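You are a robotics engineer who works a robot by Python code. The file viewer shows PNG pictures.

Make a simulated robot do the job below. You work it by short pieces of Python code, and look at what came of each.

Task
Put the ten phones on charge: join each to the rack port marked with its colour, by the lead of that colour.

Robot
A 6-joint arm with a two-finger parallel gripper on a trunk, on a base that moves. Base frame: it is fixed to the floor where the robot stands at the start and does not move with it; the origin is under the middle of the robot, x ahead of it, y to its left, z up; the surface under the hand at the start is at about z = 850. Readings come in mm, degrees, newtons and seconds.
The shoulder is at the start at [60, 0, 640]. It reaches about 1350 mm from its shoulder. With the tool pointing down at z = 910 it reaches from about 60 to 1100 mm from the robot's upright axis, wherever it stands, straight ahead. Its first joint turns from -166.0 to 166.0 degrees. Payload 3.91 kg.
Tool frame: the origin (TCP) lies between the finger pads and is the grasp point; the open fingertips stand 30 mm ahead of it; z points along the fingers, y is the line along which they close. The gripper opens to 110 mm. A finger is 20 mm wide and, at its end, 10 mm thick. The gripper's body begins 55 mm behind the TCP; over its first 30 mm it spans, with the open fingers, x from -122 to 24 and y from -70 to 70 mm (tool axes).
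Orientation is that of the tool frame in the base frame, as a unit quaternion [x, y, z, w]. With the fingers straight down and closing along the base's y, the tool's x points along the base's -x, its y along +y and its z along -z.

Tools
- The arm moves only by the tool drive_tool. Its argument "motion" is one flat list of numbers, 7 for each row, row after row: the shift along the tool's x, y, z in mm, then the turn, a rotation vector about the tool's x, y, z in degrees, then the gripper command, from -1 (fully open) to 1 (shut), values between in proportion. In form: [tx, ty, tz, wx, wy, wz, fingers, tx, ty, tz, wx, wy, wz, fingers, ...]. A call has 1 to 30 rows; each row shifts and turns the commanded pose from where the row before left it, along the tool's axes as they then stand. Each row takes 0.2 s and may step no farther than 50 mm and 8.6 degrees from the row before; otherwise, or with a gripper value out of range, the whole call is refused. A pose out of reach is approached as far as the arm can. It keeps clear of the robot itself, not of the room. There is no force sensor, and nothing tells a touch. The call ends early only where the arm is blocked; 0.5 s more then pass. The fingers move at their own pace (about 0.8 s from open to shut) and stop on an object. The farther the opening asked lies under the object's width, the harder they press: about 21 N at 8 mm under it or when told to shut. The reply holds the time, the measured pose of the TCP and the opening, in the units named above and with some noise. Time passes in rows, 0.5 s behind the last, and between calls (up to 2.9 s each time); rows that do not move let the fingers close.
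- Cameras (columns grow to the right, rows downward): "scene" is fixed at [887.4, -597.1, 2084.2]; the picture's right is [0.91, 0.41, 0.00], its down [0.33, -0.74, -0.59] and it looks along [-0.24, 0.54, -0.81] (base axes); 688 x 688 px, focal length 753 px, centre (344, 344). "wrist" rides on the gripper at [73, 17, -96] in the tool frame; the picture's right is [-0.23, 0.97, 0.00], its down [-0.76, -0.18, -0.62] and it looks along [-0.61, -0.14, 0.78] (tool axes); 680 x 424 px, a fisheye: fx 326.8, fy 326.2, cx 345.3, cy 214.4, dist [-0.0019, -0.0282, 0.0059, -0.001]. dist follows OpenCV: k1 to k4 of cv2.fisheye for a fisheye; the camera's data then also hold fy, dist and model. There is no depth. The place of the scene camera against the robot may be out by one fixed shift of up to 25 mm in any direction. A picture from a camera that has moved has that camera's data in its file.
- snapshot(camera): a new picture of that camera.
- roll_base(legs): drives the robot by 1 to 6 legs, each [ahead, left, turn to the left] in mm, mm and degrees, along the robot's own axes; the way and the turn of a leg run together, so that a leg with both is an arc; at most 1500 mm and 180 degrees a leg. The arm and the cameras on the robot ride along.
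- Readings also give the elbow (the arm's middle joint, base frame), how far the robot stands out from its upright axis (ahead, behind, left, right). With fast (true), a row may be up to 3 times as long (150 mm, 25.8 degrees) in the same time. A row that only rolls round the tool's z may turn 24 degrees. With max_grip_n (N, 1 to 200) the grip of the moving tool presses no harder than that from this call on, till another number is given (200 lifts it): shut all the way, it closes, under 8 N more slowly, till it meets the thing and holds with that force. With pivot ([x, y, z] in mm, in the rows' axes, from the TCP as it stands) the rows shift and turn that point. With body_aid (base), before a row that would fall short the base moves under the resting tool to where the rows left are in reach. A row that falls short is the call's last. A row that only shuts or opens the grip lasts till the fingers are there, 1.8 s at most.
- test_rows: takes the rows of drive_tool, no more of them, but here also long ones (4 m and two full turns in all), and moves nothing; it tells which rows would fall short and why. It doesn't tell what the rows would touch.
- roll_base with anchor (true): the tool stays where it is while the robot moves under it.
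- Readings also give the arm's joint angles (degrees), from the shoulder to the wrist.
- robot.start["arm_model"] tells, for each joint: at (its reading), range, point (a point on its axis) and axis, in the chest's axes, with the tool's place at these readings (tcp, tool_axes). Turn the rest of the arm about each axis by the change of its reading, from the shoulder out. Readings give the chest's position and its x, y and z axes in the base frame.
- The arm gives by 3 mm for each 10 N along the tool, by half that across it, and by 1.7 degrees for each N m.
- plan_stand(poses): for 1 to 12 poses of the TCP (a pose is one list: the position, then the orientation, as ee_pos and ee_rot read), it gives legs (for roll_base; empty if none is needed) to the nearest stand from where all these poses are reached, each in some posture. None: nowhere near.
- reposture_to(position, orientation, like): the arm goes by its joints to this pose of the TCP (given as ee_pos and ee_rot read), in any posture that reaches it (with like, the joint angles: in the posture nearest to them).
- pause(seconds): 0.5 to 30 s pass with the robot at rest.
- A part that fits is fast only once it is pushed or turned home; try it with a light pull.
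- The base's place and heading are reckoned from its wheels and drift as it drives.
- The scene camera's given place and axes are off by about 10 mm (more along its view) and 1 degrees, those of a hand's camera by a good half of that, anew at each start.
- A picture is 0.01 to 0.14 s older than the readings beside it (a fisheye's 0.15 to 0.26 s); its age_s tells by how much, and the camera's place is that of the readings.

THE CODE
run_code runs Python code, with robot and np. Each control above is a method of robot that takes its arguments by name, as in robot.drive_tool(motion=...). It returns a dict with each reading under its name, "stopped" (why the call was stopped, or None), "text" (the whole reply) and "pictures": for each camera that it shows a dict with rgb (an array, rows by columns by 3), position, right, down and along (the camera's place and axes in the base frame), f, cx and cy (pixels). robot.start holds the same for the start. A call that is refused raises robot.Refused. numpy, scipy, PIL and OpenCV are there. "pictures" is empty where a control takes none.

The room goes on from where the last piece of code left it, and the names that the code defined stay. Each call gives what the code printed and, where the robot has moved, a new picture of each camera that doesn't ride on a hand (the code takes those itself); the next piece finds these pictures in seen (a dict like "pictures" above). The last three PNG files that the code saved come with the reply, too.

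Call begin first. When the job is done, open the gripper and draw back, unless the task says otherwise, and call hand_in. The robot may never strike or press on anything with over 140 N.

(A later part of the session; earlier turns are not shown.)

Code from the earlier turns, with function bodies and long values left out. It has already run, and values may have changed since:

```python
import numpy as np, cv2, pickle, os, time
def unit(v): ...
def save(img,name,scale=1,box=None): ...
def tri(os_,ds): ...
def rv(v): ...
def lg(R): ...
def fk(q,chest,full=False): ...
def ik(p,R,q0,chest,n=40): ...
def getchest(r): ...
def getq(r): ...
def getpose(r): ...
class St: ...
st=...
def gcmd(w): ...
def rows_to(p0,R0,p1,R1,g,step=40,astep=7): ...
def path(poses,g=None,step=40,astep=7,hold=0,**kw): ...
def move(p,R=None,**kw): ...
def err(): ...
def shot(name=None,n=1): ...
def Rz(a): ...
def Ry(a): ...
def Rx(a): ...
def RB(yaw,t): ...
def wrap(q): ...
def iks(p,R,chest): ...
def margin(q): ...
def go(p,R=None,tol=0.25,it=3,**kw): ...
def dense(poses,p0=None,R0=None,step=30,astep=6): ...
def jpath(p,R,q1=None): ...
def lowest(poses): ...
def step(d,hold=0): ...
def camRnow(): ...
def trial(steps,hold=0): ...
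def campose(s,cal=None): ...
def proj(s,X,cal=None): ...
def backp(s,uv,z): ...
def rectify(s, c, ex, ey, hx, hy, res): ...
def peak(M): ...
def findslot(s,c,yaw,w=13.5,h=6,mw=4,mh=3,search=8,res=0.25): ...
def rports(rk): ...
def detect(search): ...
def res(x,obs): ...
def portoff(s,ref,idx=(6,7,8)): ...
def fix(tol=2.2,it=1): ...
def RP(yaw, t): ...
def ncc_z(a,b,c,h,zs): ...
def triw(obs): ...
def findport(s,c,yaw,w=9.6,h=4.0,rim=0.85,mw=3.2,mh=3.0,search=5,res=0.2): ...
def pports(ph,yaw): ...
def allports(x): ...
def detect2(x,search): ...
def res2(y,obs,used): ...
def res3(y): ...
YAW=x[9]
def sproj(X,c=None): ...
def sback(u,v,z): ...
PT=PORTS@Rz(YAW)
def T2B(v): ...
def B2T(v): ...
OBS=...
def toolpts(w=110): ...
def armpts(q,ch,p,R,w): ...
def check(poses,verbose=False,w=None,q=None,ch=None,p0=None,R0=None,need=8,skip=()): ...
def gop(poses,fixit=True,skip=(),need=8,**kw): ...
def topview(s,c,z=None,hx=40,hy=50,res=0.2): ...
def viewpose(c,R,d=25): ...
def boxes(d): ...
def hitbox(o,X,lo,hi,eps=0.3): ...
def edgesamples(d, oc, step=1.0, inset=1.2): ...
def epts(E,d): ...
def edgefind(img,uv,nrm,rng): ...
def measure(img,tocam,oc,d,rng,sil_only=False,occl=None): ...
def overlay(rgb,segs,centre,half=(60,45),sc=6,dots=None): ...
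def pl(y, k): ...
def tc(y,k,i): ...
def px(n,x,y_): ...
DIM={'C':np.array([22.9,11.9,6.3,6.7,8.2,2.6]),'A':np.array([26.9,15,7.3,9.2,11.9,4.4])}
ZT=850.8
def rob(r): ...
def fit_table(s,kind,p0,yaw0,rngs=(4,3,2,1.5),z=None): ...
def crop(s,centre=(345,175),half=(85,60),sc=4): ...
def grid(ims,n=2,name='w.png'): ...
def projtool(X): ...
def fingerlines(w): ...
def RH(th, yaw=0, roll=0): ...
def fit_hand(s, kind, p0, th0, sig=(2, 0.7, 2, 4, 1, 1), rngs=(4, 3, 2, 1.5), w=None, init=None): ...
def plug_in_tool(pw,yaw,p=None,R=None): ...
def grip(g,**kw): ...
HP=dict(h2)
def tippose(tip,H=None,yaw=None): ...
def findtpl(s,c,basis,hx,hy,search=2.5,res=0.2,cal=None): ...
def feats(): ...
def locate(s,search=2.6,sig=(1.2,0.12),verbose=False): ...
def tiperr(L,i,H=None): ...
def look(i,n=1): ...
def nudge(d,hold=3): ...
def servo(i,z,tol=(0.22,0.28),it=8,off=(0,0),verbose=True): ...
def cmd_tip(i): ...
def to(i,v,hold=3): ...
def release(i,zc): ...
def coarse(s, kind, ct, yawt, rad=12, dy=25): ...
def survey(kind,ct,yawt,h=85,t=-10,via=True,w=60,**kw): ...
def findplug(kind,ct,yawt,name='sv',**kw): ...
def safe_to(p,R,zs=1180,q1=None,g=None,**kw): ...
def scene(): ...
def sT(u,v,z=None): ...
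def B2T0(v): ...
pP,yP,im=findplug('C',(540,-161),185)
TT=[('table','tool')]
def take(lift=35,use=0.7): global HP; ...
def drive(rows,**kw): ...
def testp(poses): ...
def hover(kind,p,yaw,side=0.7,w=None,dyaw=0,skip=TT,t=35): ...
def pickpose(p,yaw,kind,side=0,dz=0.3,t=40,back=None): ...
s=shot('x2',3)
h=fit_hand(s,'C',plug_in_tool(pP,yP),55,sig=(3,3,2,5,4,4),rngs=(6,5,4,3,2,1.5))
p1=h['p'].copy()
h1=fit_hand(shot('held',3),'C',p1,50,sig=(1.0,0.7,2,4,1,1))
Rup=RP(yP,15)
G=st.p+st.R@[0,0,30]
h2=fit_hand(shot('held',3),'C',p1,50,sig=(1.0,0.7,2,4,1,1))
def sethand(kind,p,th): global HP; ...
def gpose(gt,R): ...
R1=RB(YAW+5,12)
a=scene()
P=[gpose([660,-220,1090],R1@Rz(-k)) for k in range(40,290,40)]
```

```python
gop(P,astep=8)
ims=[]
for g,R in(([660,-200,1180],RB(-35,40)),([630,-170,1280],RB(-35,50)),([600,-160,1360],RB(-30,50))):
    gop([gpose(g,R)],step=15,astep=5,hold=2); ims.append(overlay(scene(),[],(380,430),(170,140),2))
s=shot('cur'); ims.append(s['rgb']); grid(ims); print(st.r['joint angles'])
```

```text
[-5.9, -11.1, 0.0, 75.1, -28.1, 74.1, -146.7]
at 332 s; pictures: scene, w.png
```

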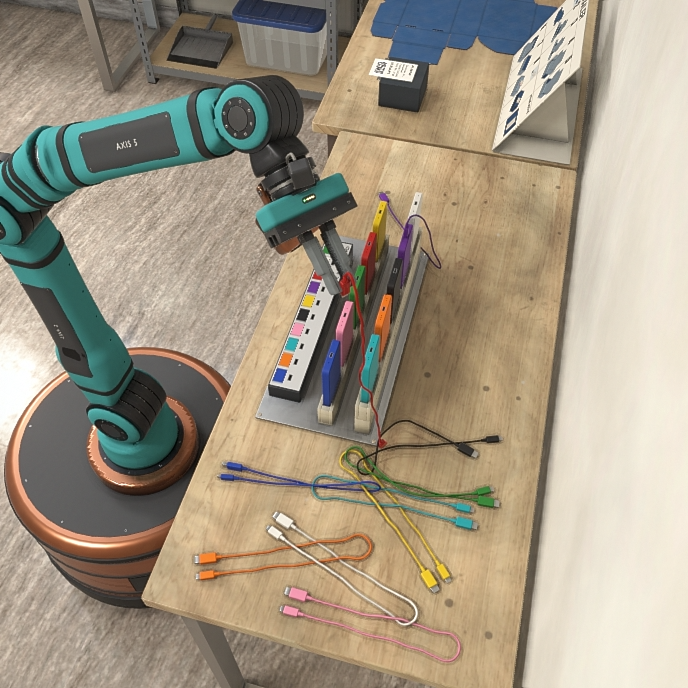

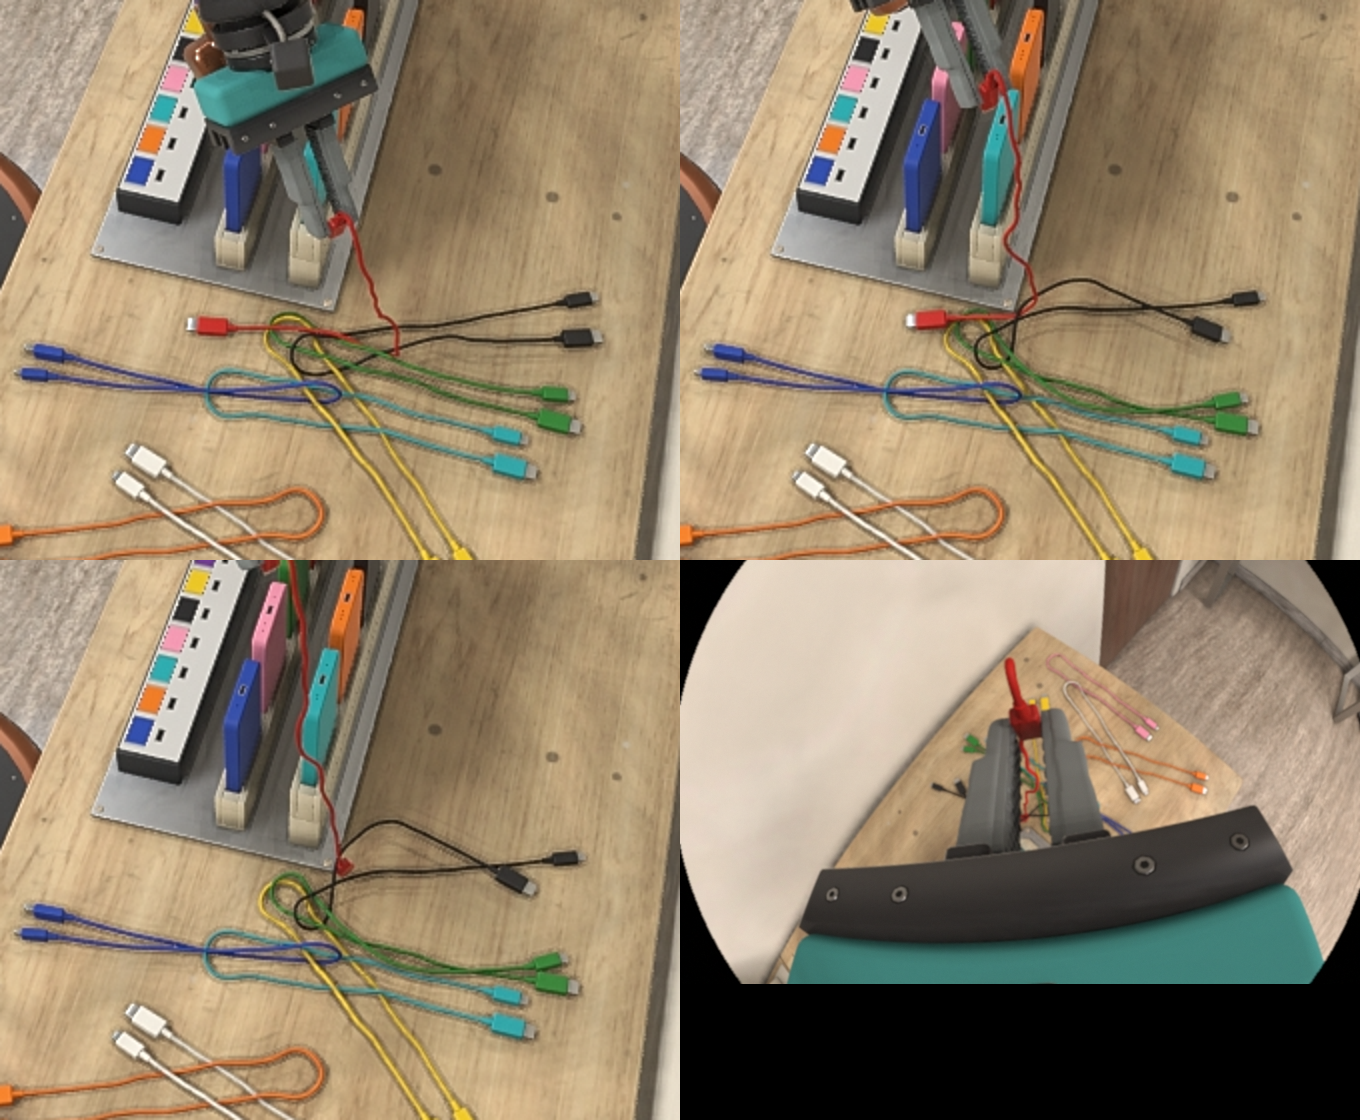

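```python
ims=[overlay(scene(),[],(410,440),(85,70),4)]
for g,R in(([560,-160,1385],RB(-30,50)),([500,-150,1420],RB(-30,50)),([440,-140,1450],RB(-30,50))):
    gop([gpose(g,R)],step=12,astep=5,hold=4); ims.append(overlay(scene(),[],(380,420),(136,112),2))
grid(ims); print(st.r['joint angles'])
```

```text
[-7.4, -18.8, 0.0, 69.0, -28.0, 86.9, -152.2]
at 342 s; pictures: scene, w.png
```

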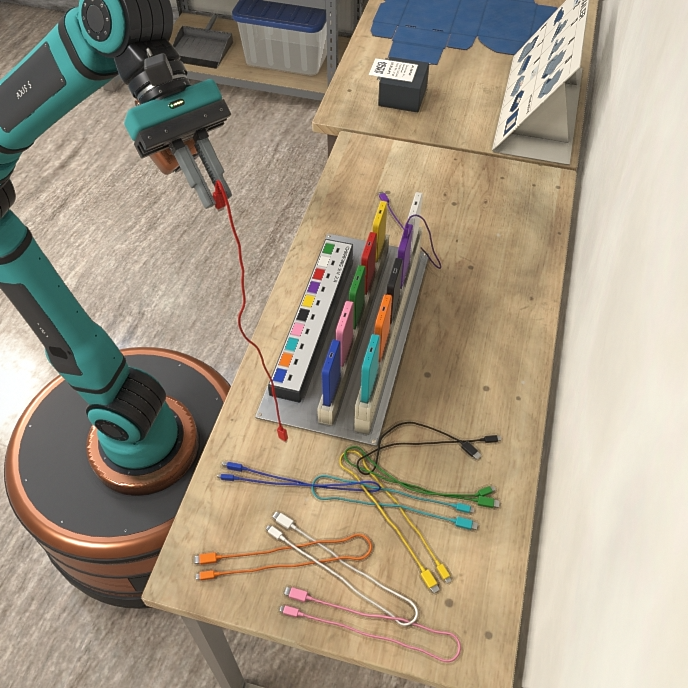

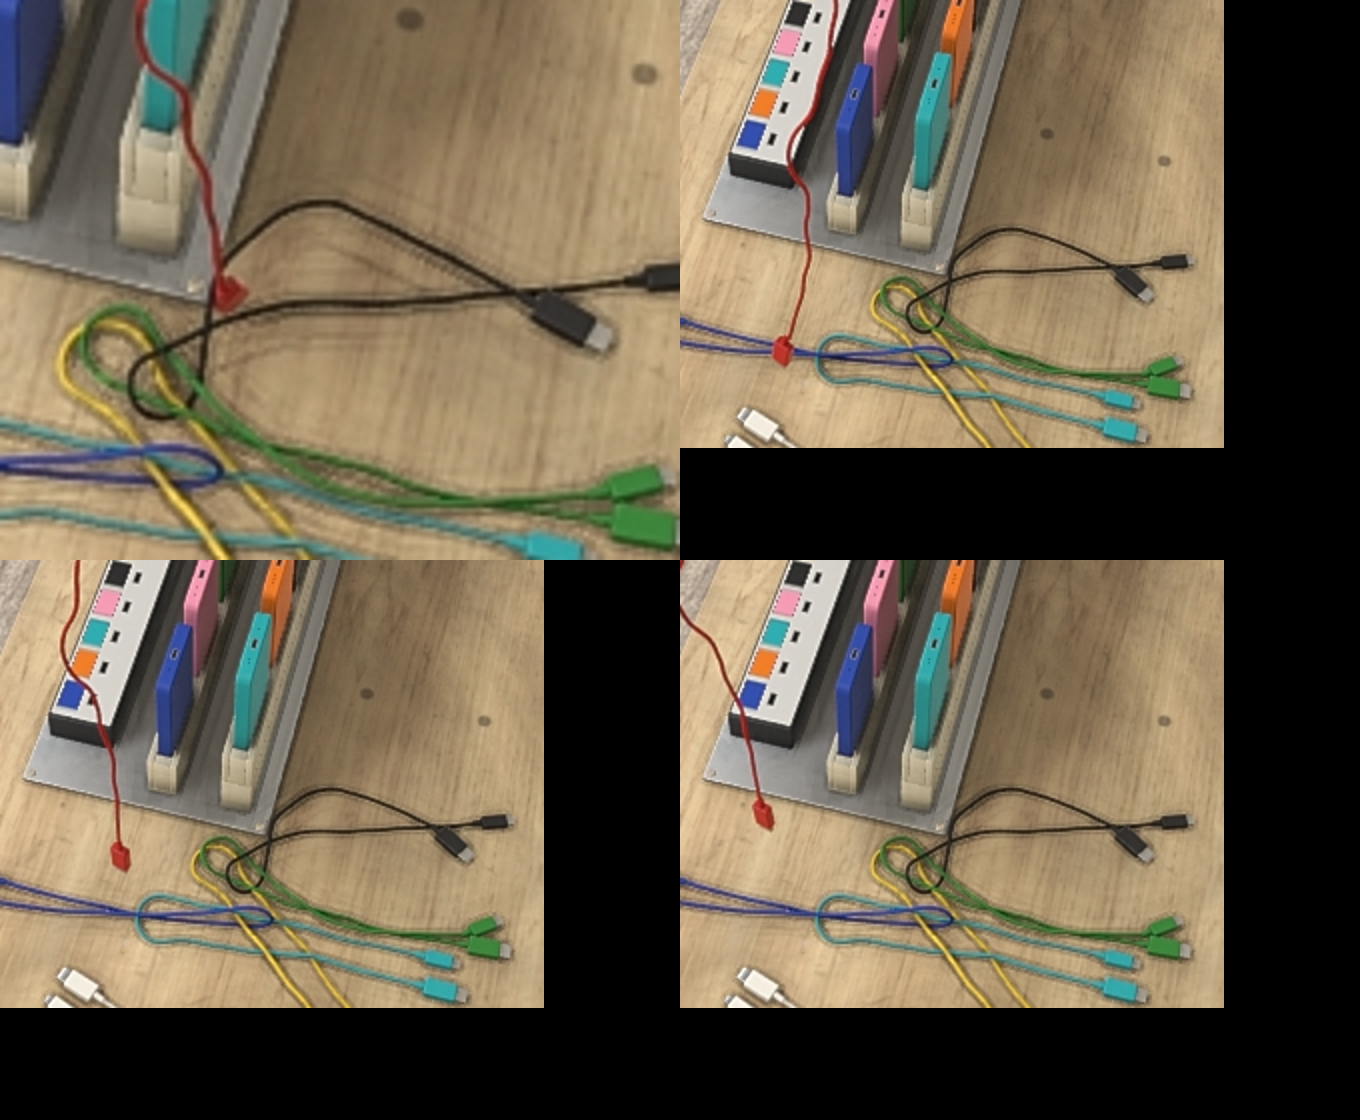

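```python
for z in(880,900,920,940,960): print(z,sT(283,435,z))
print(B2T(st.p+st.R@HP['p']))
P=[gpose([400,-100,1480],RB(-25,52)),gpose([380,100,1480],RB(0,52)),gpose([380,350,1480],RB(YAW,52)),gpose([420,520,1450],RB(YAW,52))]
print(check(P,True),testp(P))
```

```text
880 [ 479.58 -124.23  880.  ]
900 [ 484.29 -134.74  900.  ]
920 [ 488.99 -145.24  920.  ]
940 [ 493.7  -155.75  940.  ]
960 [ 498.41 -166.26  960.  ]
[ 442.28 -141.79 1440.56]
ok margin 13.6 ikerr 0.0 jump 4.3 q end [ -82.   12.   39.  -50.  101. -132.] j7 -152.0 -131.0 {}
True every row is in reach
at 345 s; pictures: scene
```

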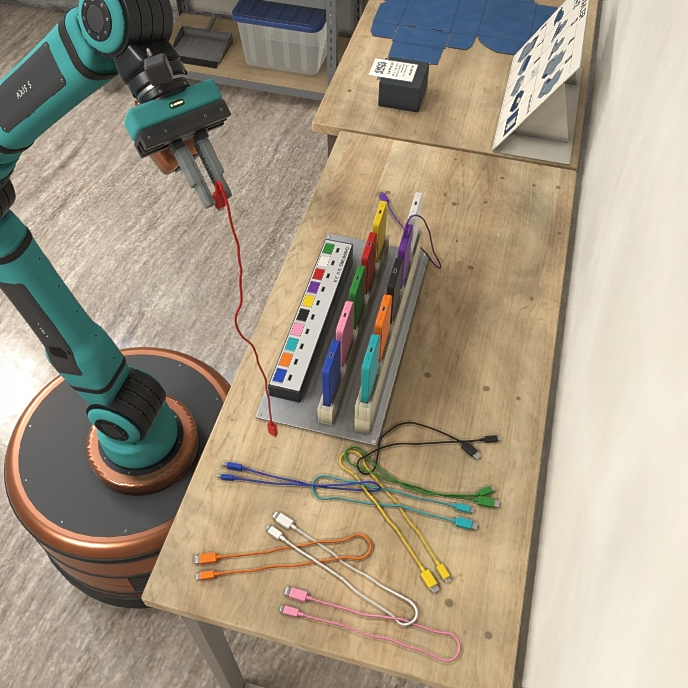

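```python
P=[gpose([400,-100,1480],RB(-25,52)),gpose([380,100,1480],RB(0,52)),gpose([380,350,1480],RB(YAW,52)),gpose([430,480,1450],RB(YAW+10,55)),gpose([560,580,1405],RB(YAW+25,58))]
print(testp(P)); gop(P,step=22,astep=4,hold=2); robot.pause(seconds=3); ims=[overlay(scene(),[],(420,190),(110,90),3)]
P=[gpose([560,570,1365],RB(YAW+25,55)),gpose([555,520,1300],RB(YAW+15,52)),gpose([550,460,1230],RB(YAW,50.5))]
gop(P,step=15,astep=4,hold=2); ims.append(overlay(scene(),[],(420,190),(110,90),3))
s=shot('cur',2); h=fit_hand(s,'C',HP['p'],HP['th'],sig=(1.0,0.7,2,4,1,1)); print(h['y']); ims+=[s['rgb'],h['im']]; grid(ims)
```

```text
every row is in reach
[-0.13  0.24  0.05  0.43 -0.02  0.01]
at 364 s; pictures: scene, w.png
```

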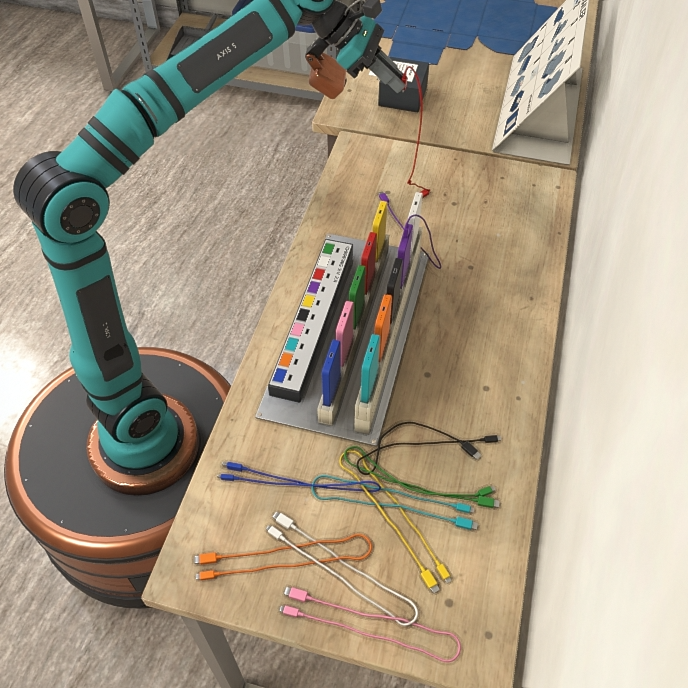

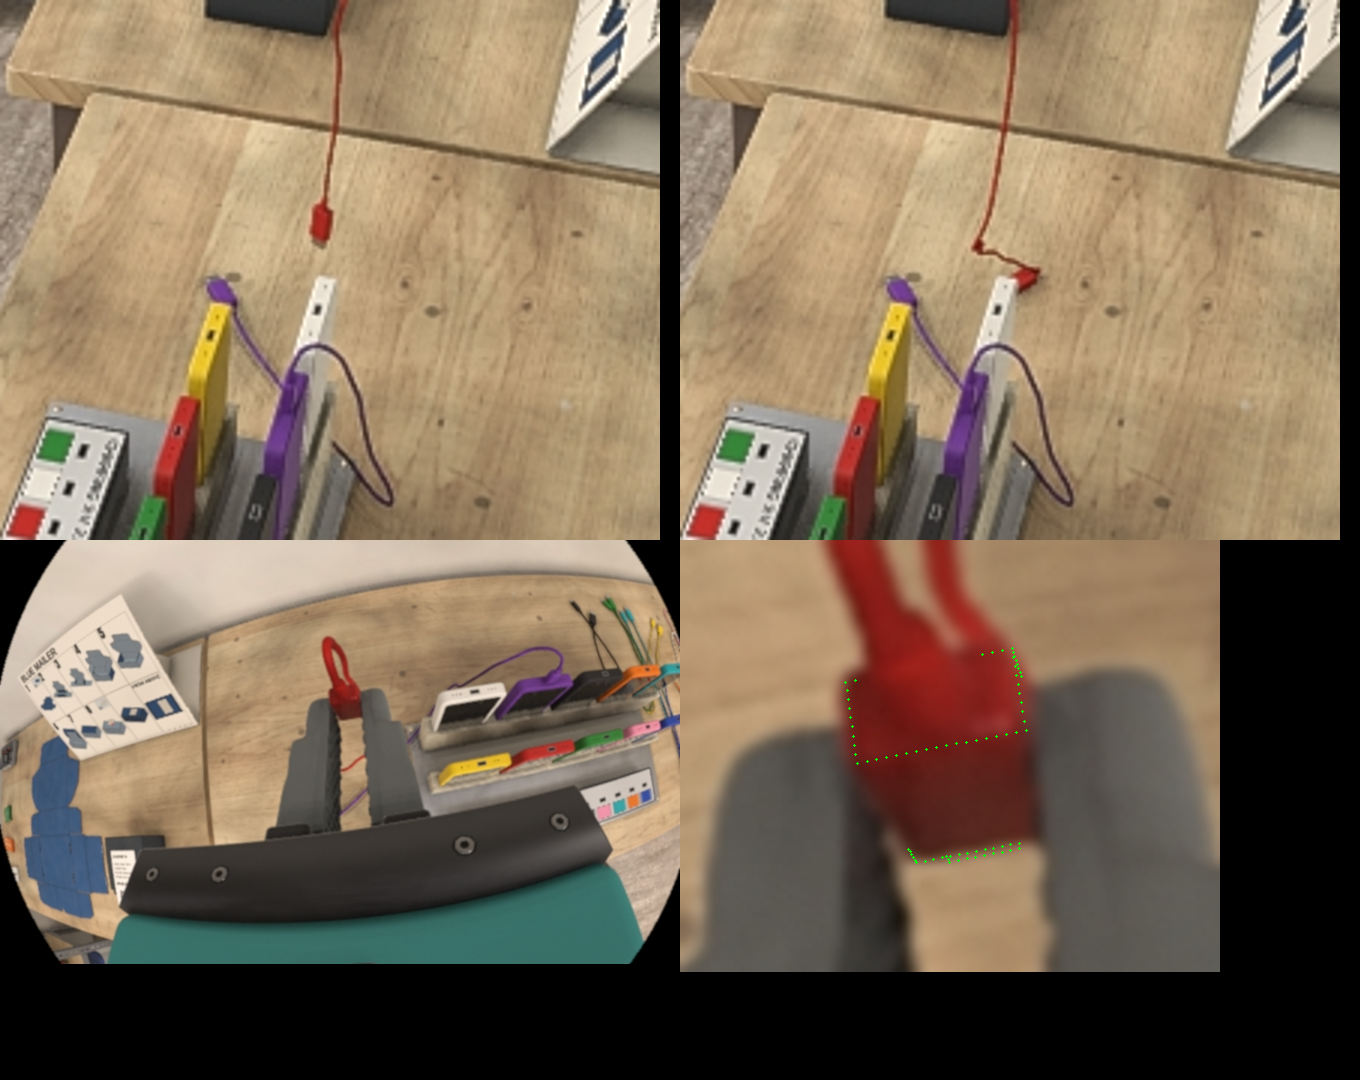

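```python
lib18=r'''
def cmd_tip(i): return B2T(st.p+st.R@HP['tip'])-PT[i]
def to(i,v,hold=3): move(st.p+Rz(YAW)@(np.array(v,float)-(cmd_tip(i)+st.off)),hold=hold,step=10)
def align(i):
    e,sd=look(i); st.off=e-cmd_tip(i)
    dR=lg(st.L['R']@RB(YAW,HP['th']).T)
    if np.degrees(np.linalg.norm(dR))>0.5:
        tip=st.p+st.R@HP['tip']; R=rv(-dR)@st.R; move(tip-R@HP['tip'],R,hold=3); e,sd=look(i); st.off=e-cmd_tip(i)
    offs=[]
    for z in(7,5,3.5,2.2):
        to(i,[0,0,z]); e,sd=look(i); offs.append(e-cmd_tip(i)); st.off=np.mean(offs,0)
    print('aligned',e,'sd',sd,'marks',st.L['n'],st.L['bad'],'scatter',np.std(offs,0),'rot',np.degrees(lg(st.L['R']@RB(YAW,HP['th']).T)))
    return crop(st.s,(345,170),(60,45),5)
def push(i,maxlag=8.0,first=6.2,xy=(0,0)):
    l=DIM[HP['kind']][3]; z=0.8; log=[]; e=None
    while True:
        to(i,[xy[0],xy[1],z]); e,sd=look(i); lag=e[2]-z; log.append('%.1f:(%.1f %.1f %.1f)'%(z,*e))
        deep=e[2]<-l+1.6
        if deep and lag>maxlag-1.2: ok=True; break
        if lag>(first if e[2]>-2.4 else maxlag+1): ok=False; break
        z-=1.5 if z>-4 else 2.0
    print('seated' if ok else 'NOT IN',' '.join(log)); st.e=e
    if not ok: to(i,[xy[0],xy[1],e[2]-0.5])
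    return ok
def release(i,zc=None):
    zc=st.e[2]-0.4 if zc is None else zc
    to(i,[0,0,zc],hold=2); grip(gcmd(24 if i>=10 else 25)); drive([[0,0,0,0,0,0,st.g]])
    p=st.p; path([(p-Rz(YAW)[:,0]*30+[0,0,12],st.R),(p-Rz(YAW)[:,0]*55+[0,0,40],st.R)],step=15,hold=3)
    s=shot('done%d'%i,2); u=proj(s,T2B(PT[i]+[0,0,10]))[0]; return [crop(s,u,(68,42),5),s['rgb']]
'''
open('lib18.py','w').write(lib18); exec(lib18)
P=[gpose([545,400,1150],RB(YAW,50.5)),gpose([543,300,1090],RB(YAW,50.5)),tippose(T2B(PT[13]+[0,0,14]))]
gop(P,step=20,hold=3); a=align(13); grid([a,st.s['rgb']])
```

```text
aligned [0.1  0.15 3.37] sd [0.04 0.05 0.06] marks 15 1 scatter [0.09 0.12 0.55] rot [ 0.18  0.07 -0.1 ]
at 373 s; pictures: scene, w.png
```

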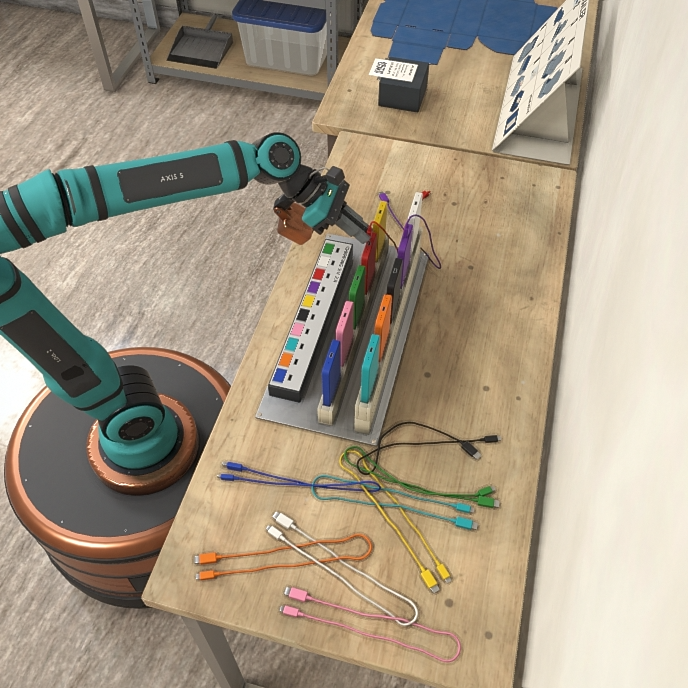

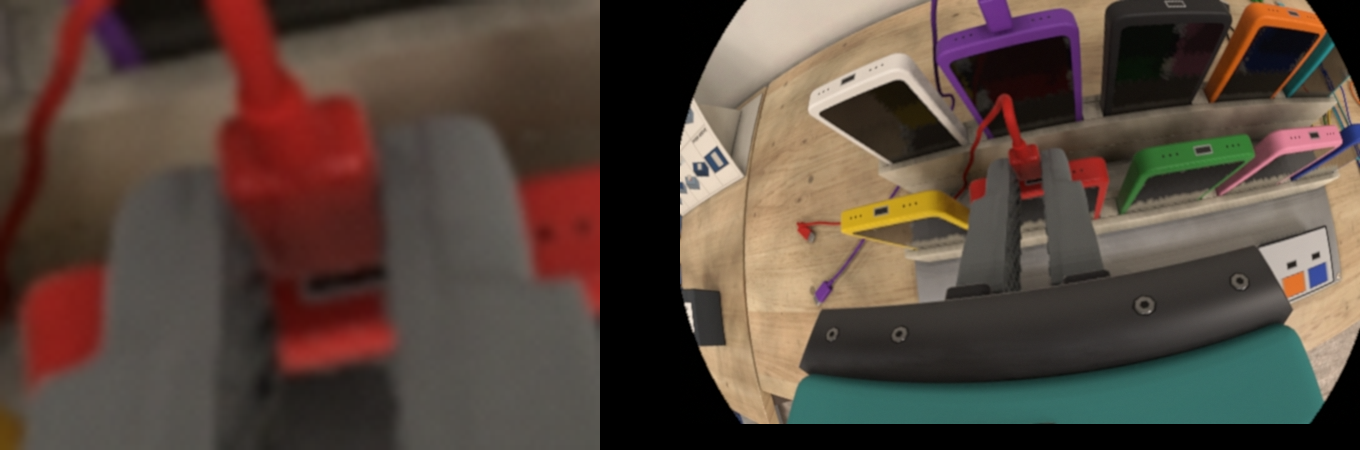

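```python
ok=push(13)
ims=[crop(st.s,(345,170),(60,45),5)]
if ok: ims+=release(13)
grid(ims)
```

```text
seated 0.8:(0.3 0.1 0.9) -0.7:(0.2 0.9 -1.0) -2.2:(0.5 0.7 -2.2) -3.7:(0.5 0.7 -2.9) -5.2:(0.1 -0.2 -4.2) -7.2:(0.0 -0.2 -4.9) -9.2:(0.6 -0.3 -6.0) -11.2:(0.2 -0.4 -7.2) -13.2:(-0.0 -0.3 -8.2) -15.2:(-0.2 -0.3 -8.2)
at 385 s; pictures: scene, w.png
```

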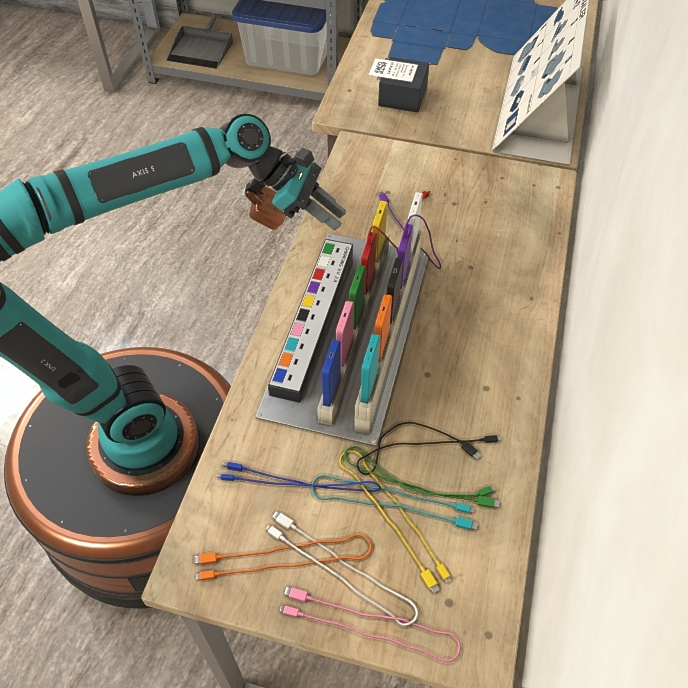

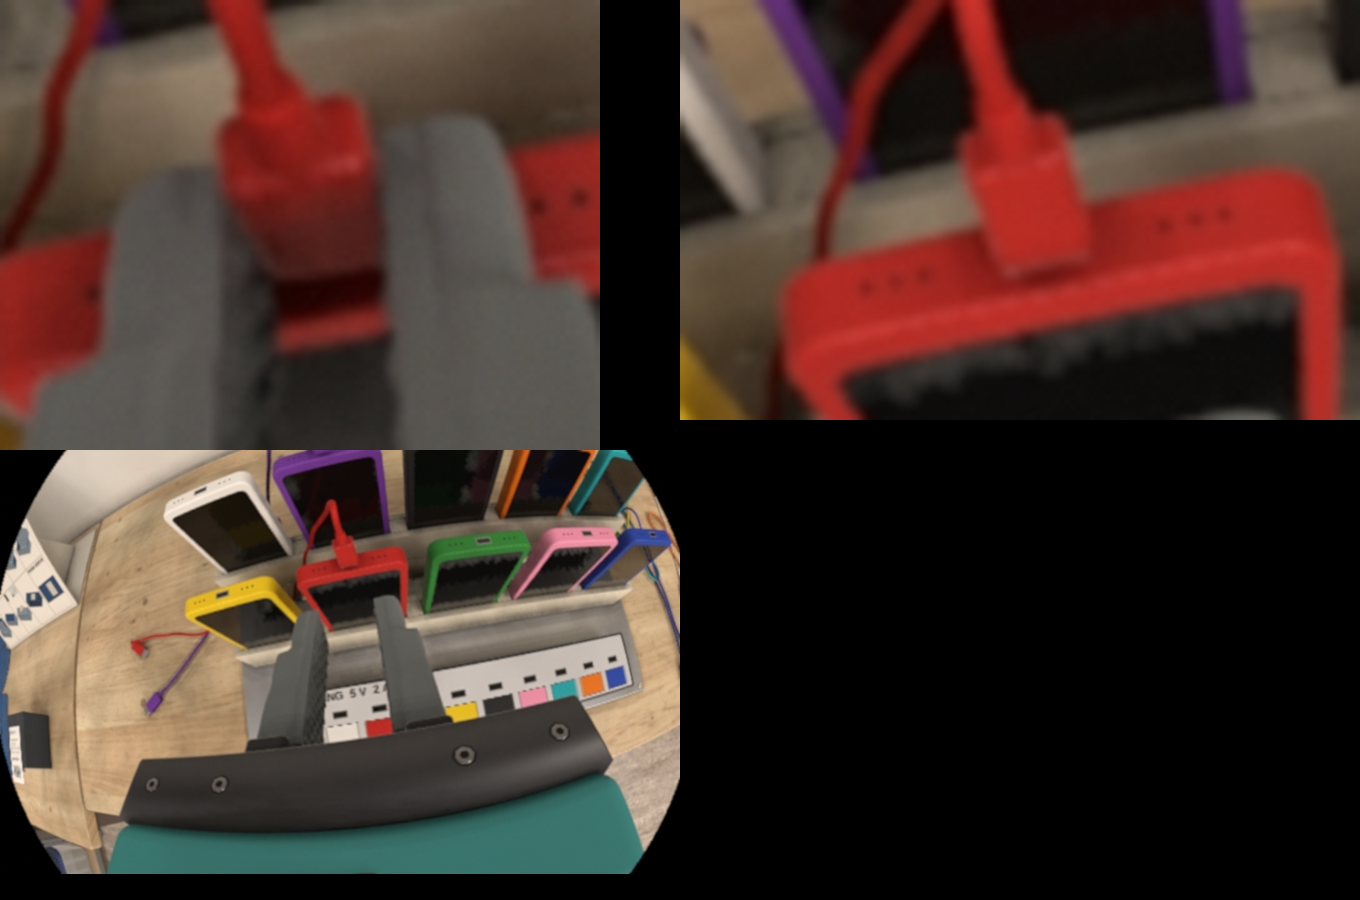

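```python
R=RP(YAW+90,-5)
safe_to(T2B([560,540,1010]),R,zs=1200,g=gcmd(90))
s=shot('sv',2); grid([s['rgb'],topview(s,(570,520),hx=100,hy=130,res=0.4)]); print(st.r['joint angles'])
```

```text
Traceback (most recent call last):
  File "code51", line 3, in <module>
    safe_to(T2B([560,540,1010]),R,zs=1200,g=gcmd(90))
    ~~~~~~~^^^^^^^^^^^^^^^^^^^^^^^^^^^^^^^^^^^^^^^^^^
IndexError: list index out of range
at 387 s; pictures: scene
```

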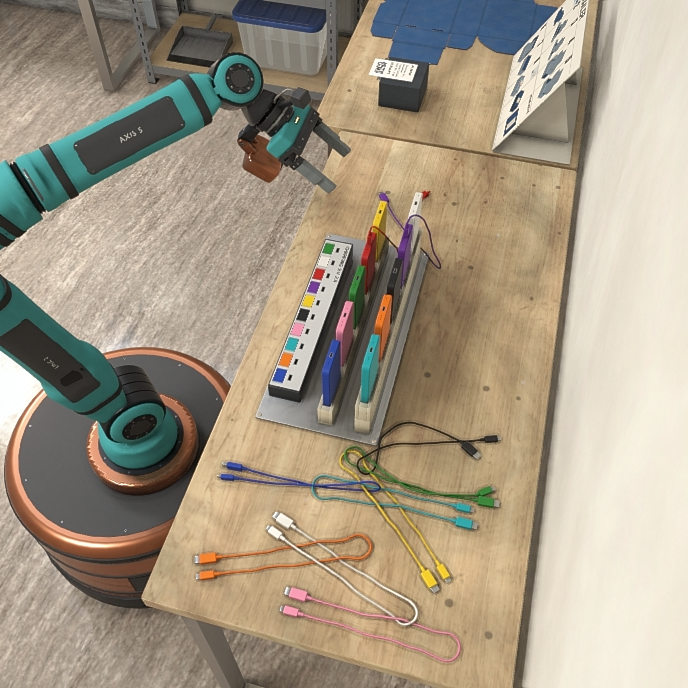

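```python
lib19=r'''
def outlean(p,R,amin=22):
    ch=getchest(st.r)[0]; rad=unit([p[0]-ch[0],p[1]-ch[1],0]); ax=np.cross(rad,[0,0,1])
    cur=np.degrees(np.arctan2(R[:,2]@rad,-R[2,2]))
    return rv(ax*np.radians(max(0,amin-cur)))@R
def safe_to(p,R,zs=1190,q1=None,g=None,**kw):
    up=st.p.copy(); up[2]=max(up[2],zs)
    if up[2]>st.p[2]+1:
        mid=st.p+(up-st.p)*0.3
        gop([(mid,outlean(mid,st.R,-15)),(up,outlean(up,st.R))],fixit=False,skip=[('table','tool')],need=2,g=g)
    p=np.array(p,float); ph=p.copy(); ph[2]=max(p[2],zs)
    P=jpath(ph,outlean(ph,R),q1)+[(p,R)]; tx=testp(P)
    if 'every row' not in tx: raise RuntimeError(tx)
    gop(P,hold=3,g=g,**kw)
OBS['far']=([600,-59,850],[640,385,1095]); OBS['near']=([535,-59,850],[560,385,1014])
OBS['far']=([605,-59,850],[620,385,1054])
def plugged(i): OBS['plug%d'%i]=(list(PT[i]+[-5,-8,0]),list(PT[i]+[5,8,36]))
'''
open('lib19.py','w').write(lib19); exec(lib19); plugged(18); plugged(13)
safe_to(T2B([560,540,1010]),R,g=gcmd(90))
s=shot('sv',2); grid([s['rgb'],topview(s,(570,520),hx=100,hy=130,res=0.4)]); print(st.r['joint angles'])
```

```text
[-58.9, 15.6, 0.0, 77.3, -3.6, 90.2, -41.0]
at 393 s; pictures: scene, w.png
```

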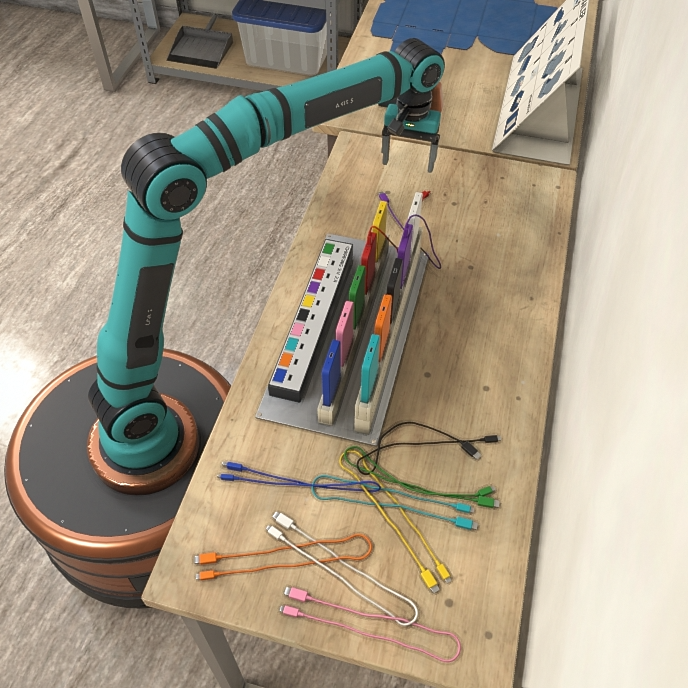

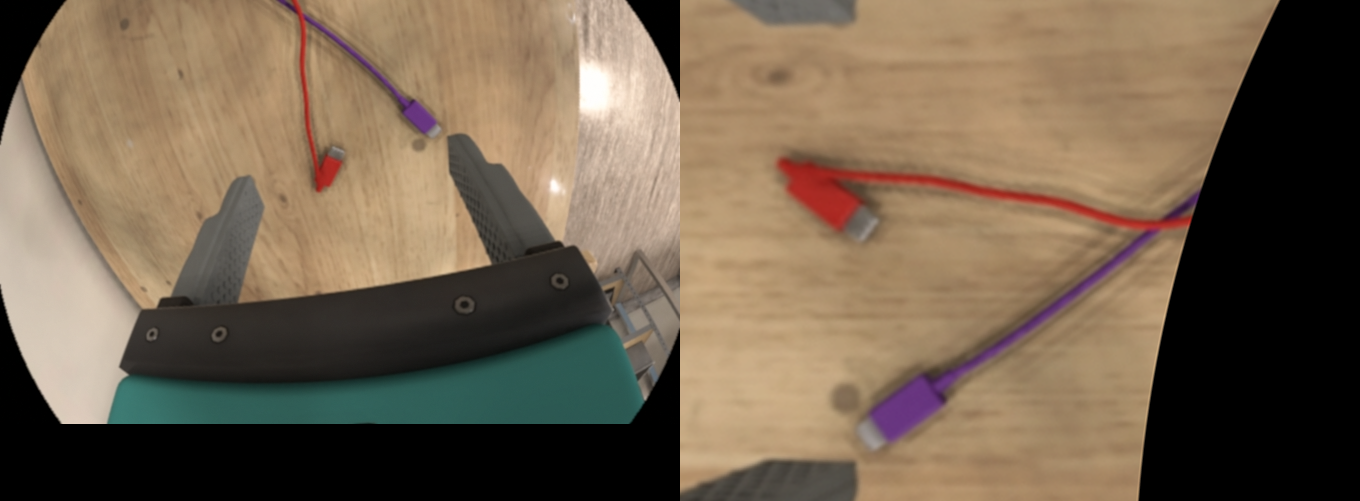

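```python
c=T2B([590,590,ZT+4]); ims=[]
for n,R,d in(('k1',RP(YAW+90,-10),35),('k2',RP(YAW+10,20),35)):
    p=c-(22+d)*R[:,2]
    gop([(p+[0,0,30],R),(p,R)],hold=3); s=shot(n,2); ims.append(crop(s,proj(s,c)[0],(85,60),4))
grid(ims)
```

```text
at 400 s; pictures: scene, w.png
```

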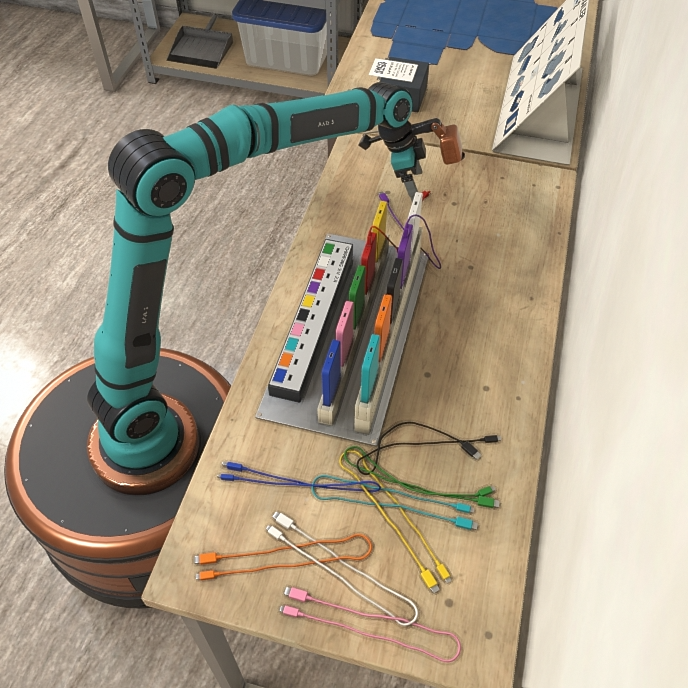

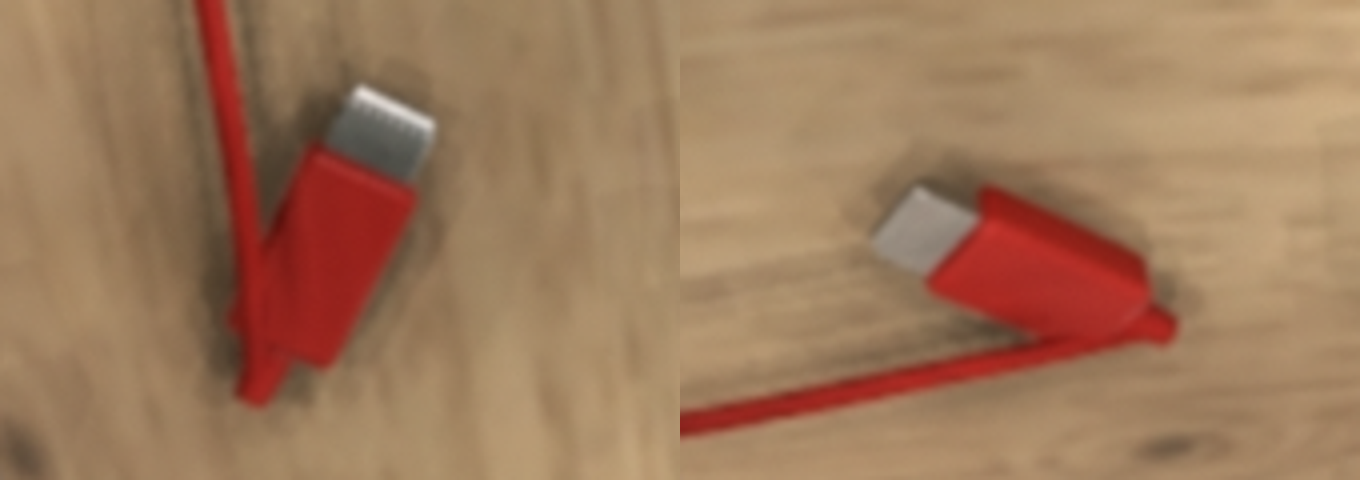

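```python
s=st.shots['k1']; sc,p0,y0=coarse(s,'A',(588,590),-128); pA,yA,im1=fit_table(s,'A',p0,y0); print(B2T(pA),yA-YAW)
p2,y2,im2=fit_table(st.shots['k2'],'A',pA,yA); print(B2T(p2),y2-YAW)
pA=(pA+p2)/2; yA=(yA+y2)/2; a=Rz(yA)[:,0]; b=Rz(yA)[:,1]
Rv=RP(yA+180,0); Pv=np.array([pA[0],pA[1],ZT+30.8])+3*a-1.2*b
gop([(Pv+[0,0,60],Rv),(Pv+[0,0,14],Rv)],g=gcmd(20),hold=4,skip=TT); s=shot('cur',2); print(st.r['joint angles'],err())
foot=np.array([[x,sg*y,30+14.5] for sg in(-1,1) for x in np.linspace(-10,10,15) for y in(10,20)])
grid([im1,im2,overlay(s['rgb'],[(projtool(foot),(0,255,255))],(345,165),(68,45),5)])
```

```text
[585.18 580.33 854.45] -127.3547617593994
[588.3  581.8  854.45] -127.81211343410263
[-58.6, 19.7, 0.0, 83.3, 0.0, 76.9, -4.0] (array([-0.41,  1.77,  0.2 ]), array([-0.12,  0.2 , -0.06]))
at 403 s; pictures: scene, w.png
```

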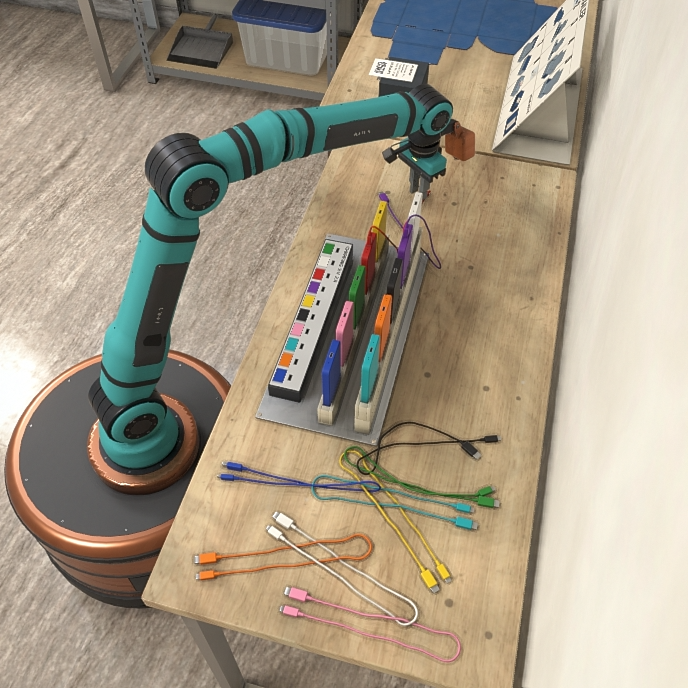

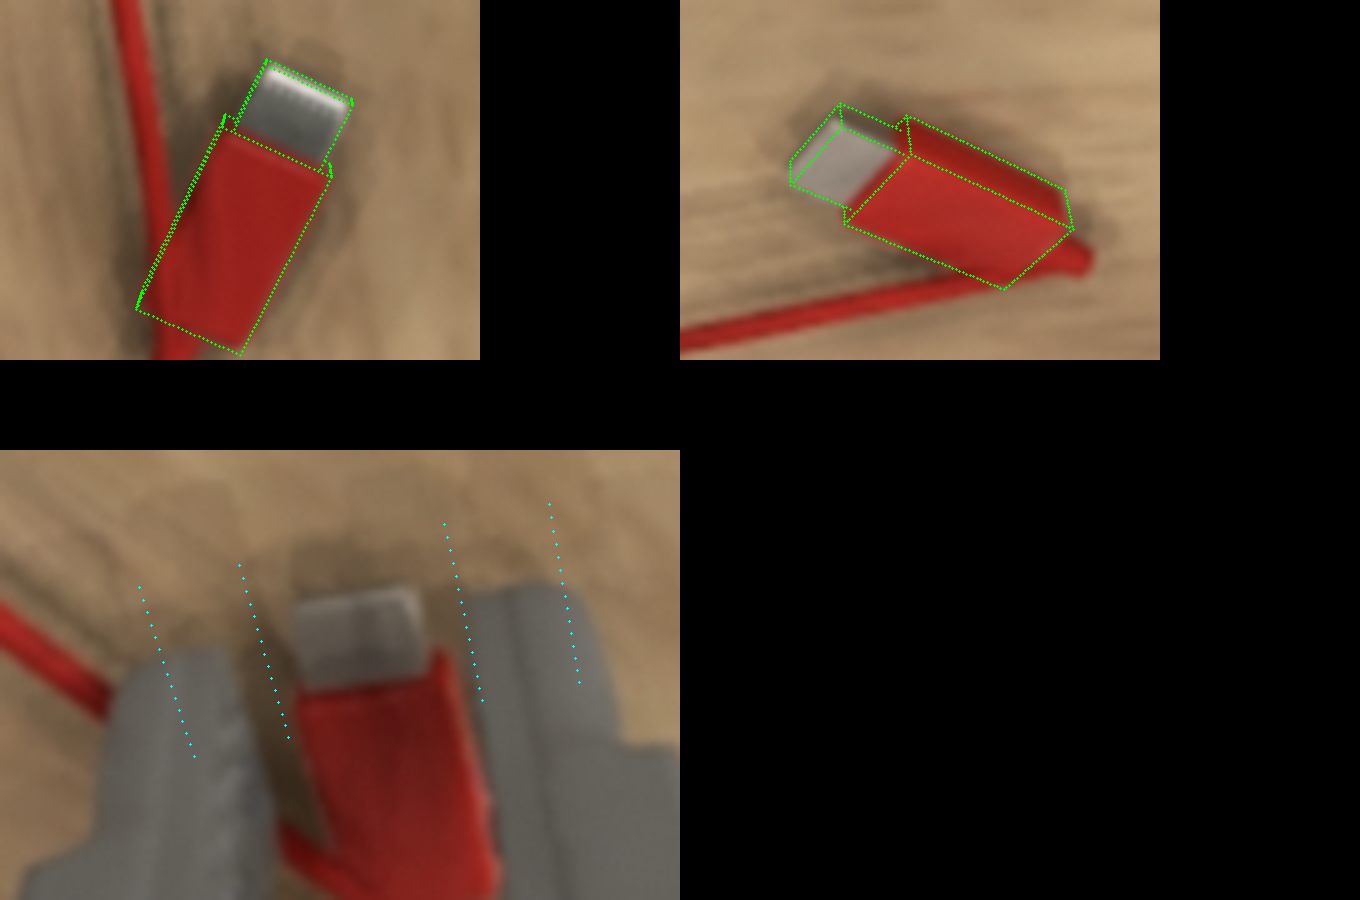

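```python
Pv2=Pv+1.5*a-0.7*b+[0,0,1.0]
path([(Pv2+[0,0,8],Rv),(Pv2,Rv)],step=5,hold=3); ims=[crop(shot('cur'),(345,165),(68,45),5)]
grip(1); drive([[0,0,0,0,0,0,1]]); print(st.r['opening'])
move(Pv2+[0,0,14],hold=2,step=7); ims.append(crop(shot('cur'),(345,165),(68,45),5))
kink=Pv2-40*a
P=[]
for k in np.linspace(0,1,9)[1:]:
    Rk=Rz(-168*k); P.append((kink+Rk@(Pv2-kink)+[0,0,14]+Rz(YAW)@[-5*k,-10*k,0],Rk@Rv))
gop(P,skip=TT,step=15,astep=6,hold=3); s=shot('cur'); ims.append(s['rgb']); ims.append(overlay(scene(),[],(420,190),(68,45),5)); grid(ims); print(st.r['joint angles'])
```

```text
15.1
[-59.4, 26.3, 0.0, 73.2, -0.1, 80.4, 164.6]
at 415 s; pictures: scene, w.png
```

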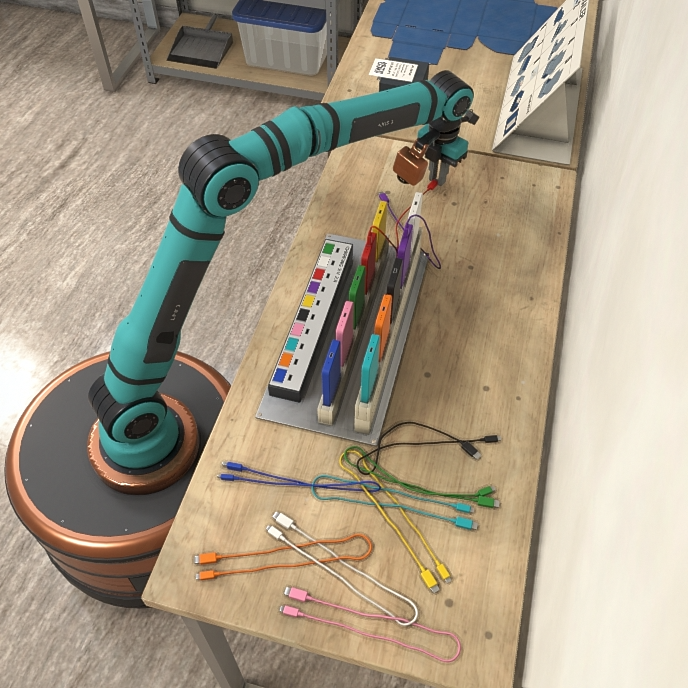

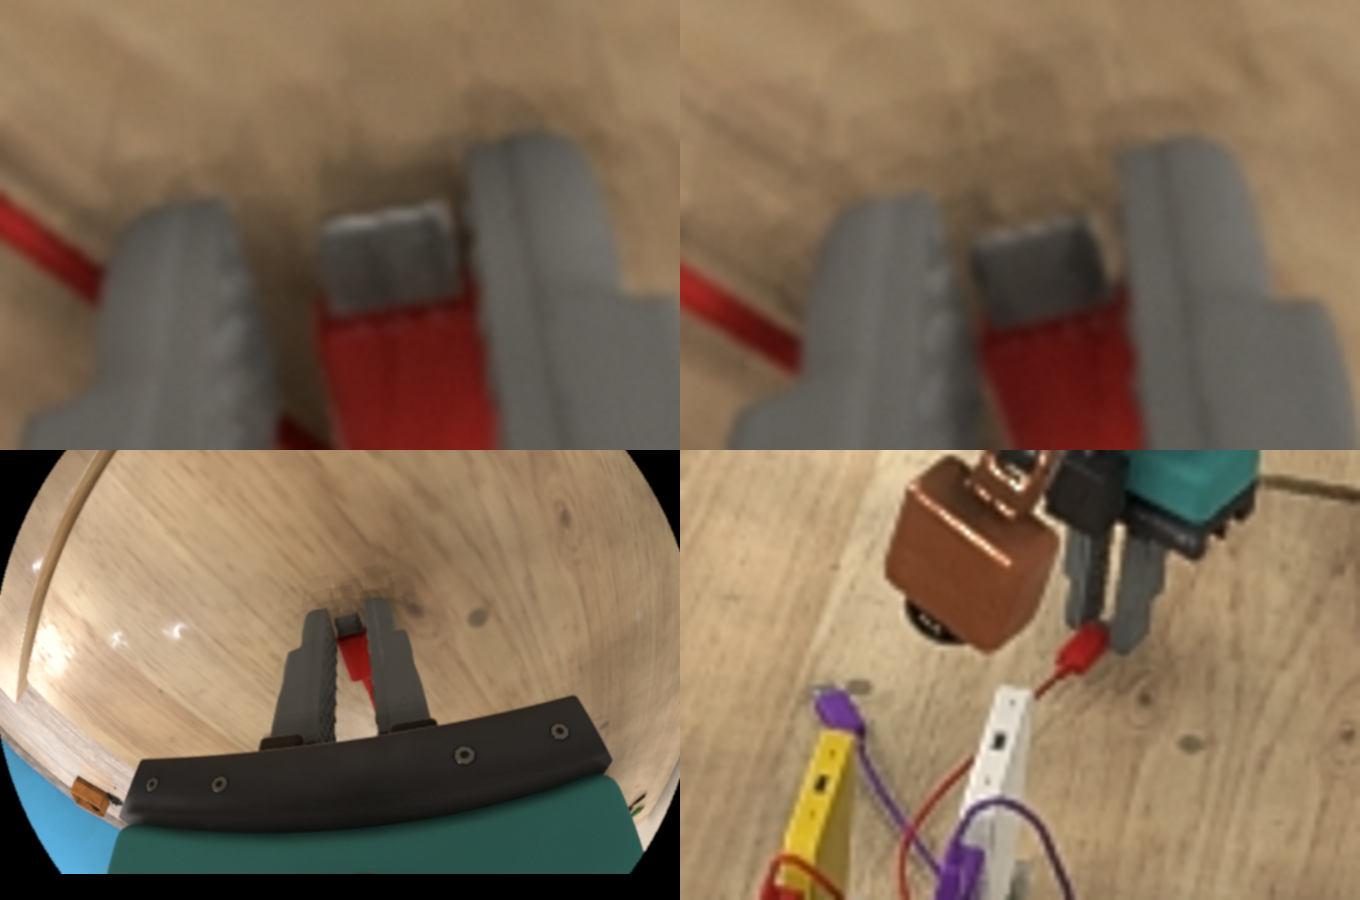

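```python
move(st.p+[0,0,-14],step=7,hold=2); grip(gcmd(24)); drive([[0,0,0,0,0,0,st.g]])
yn=yA-168; pf=st.p-4.5*Rz(yn)[:,0]; ct=B2T(pf-13*Rz(yn)[:,0]); print(ct,yn-YAW)
move(st.p+[0,0,50],step=15)
R=RP(yn,0); p=T2B([ct[0],ct[1],ZT+85])+10*Rz(yn)[:,0]
gop(jpath(p,R),g=gcmd(50),hold=3,astep=8)
pP,yP,im=findplug('A',ct,yn-YAW); grid([im,st.shots['sv']['rgb']])
P,R=pickpose(pP,yP,'A',dz=0); check([(P+[0,0,30],R),(P,R)],True,w=22,skip=TT)
```

```text
[611.6  620.65 882.6 ] -295.583437596751
plug A front T [617.51 632.87 854.45] yawT -292.8 coarse [617.66 633.13 856.27] -293 77
ok margin 36.9 ikerr 0.0 jump 5.7 q end [-55.  13. 100.  27.  32. -41.] j7 -41.0 -16.0 {('table', 'tool'): 1.3, ('far', 'wrist'): 36.9, ('near', 'fore'): 22.3, ('near', 'wrist'): 30.0, ('table', 'cam'): 33.3}
at 428 s; pictures: scene, w.png
```

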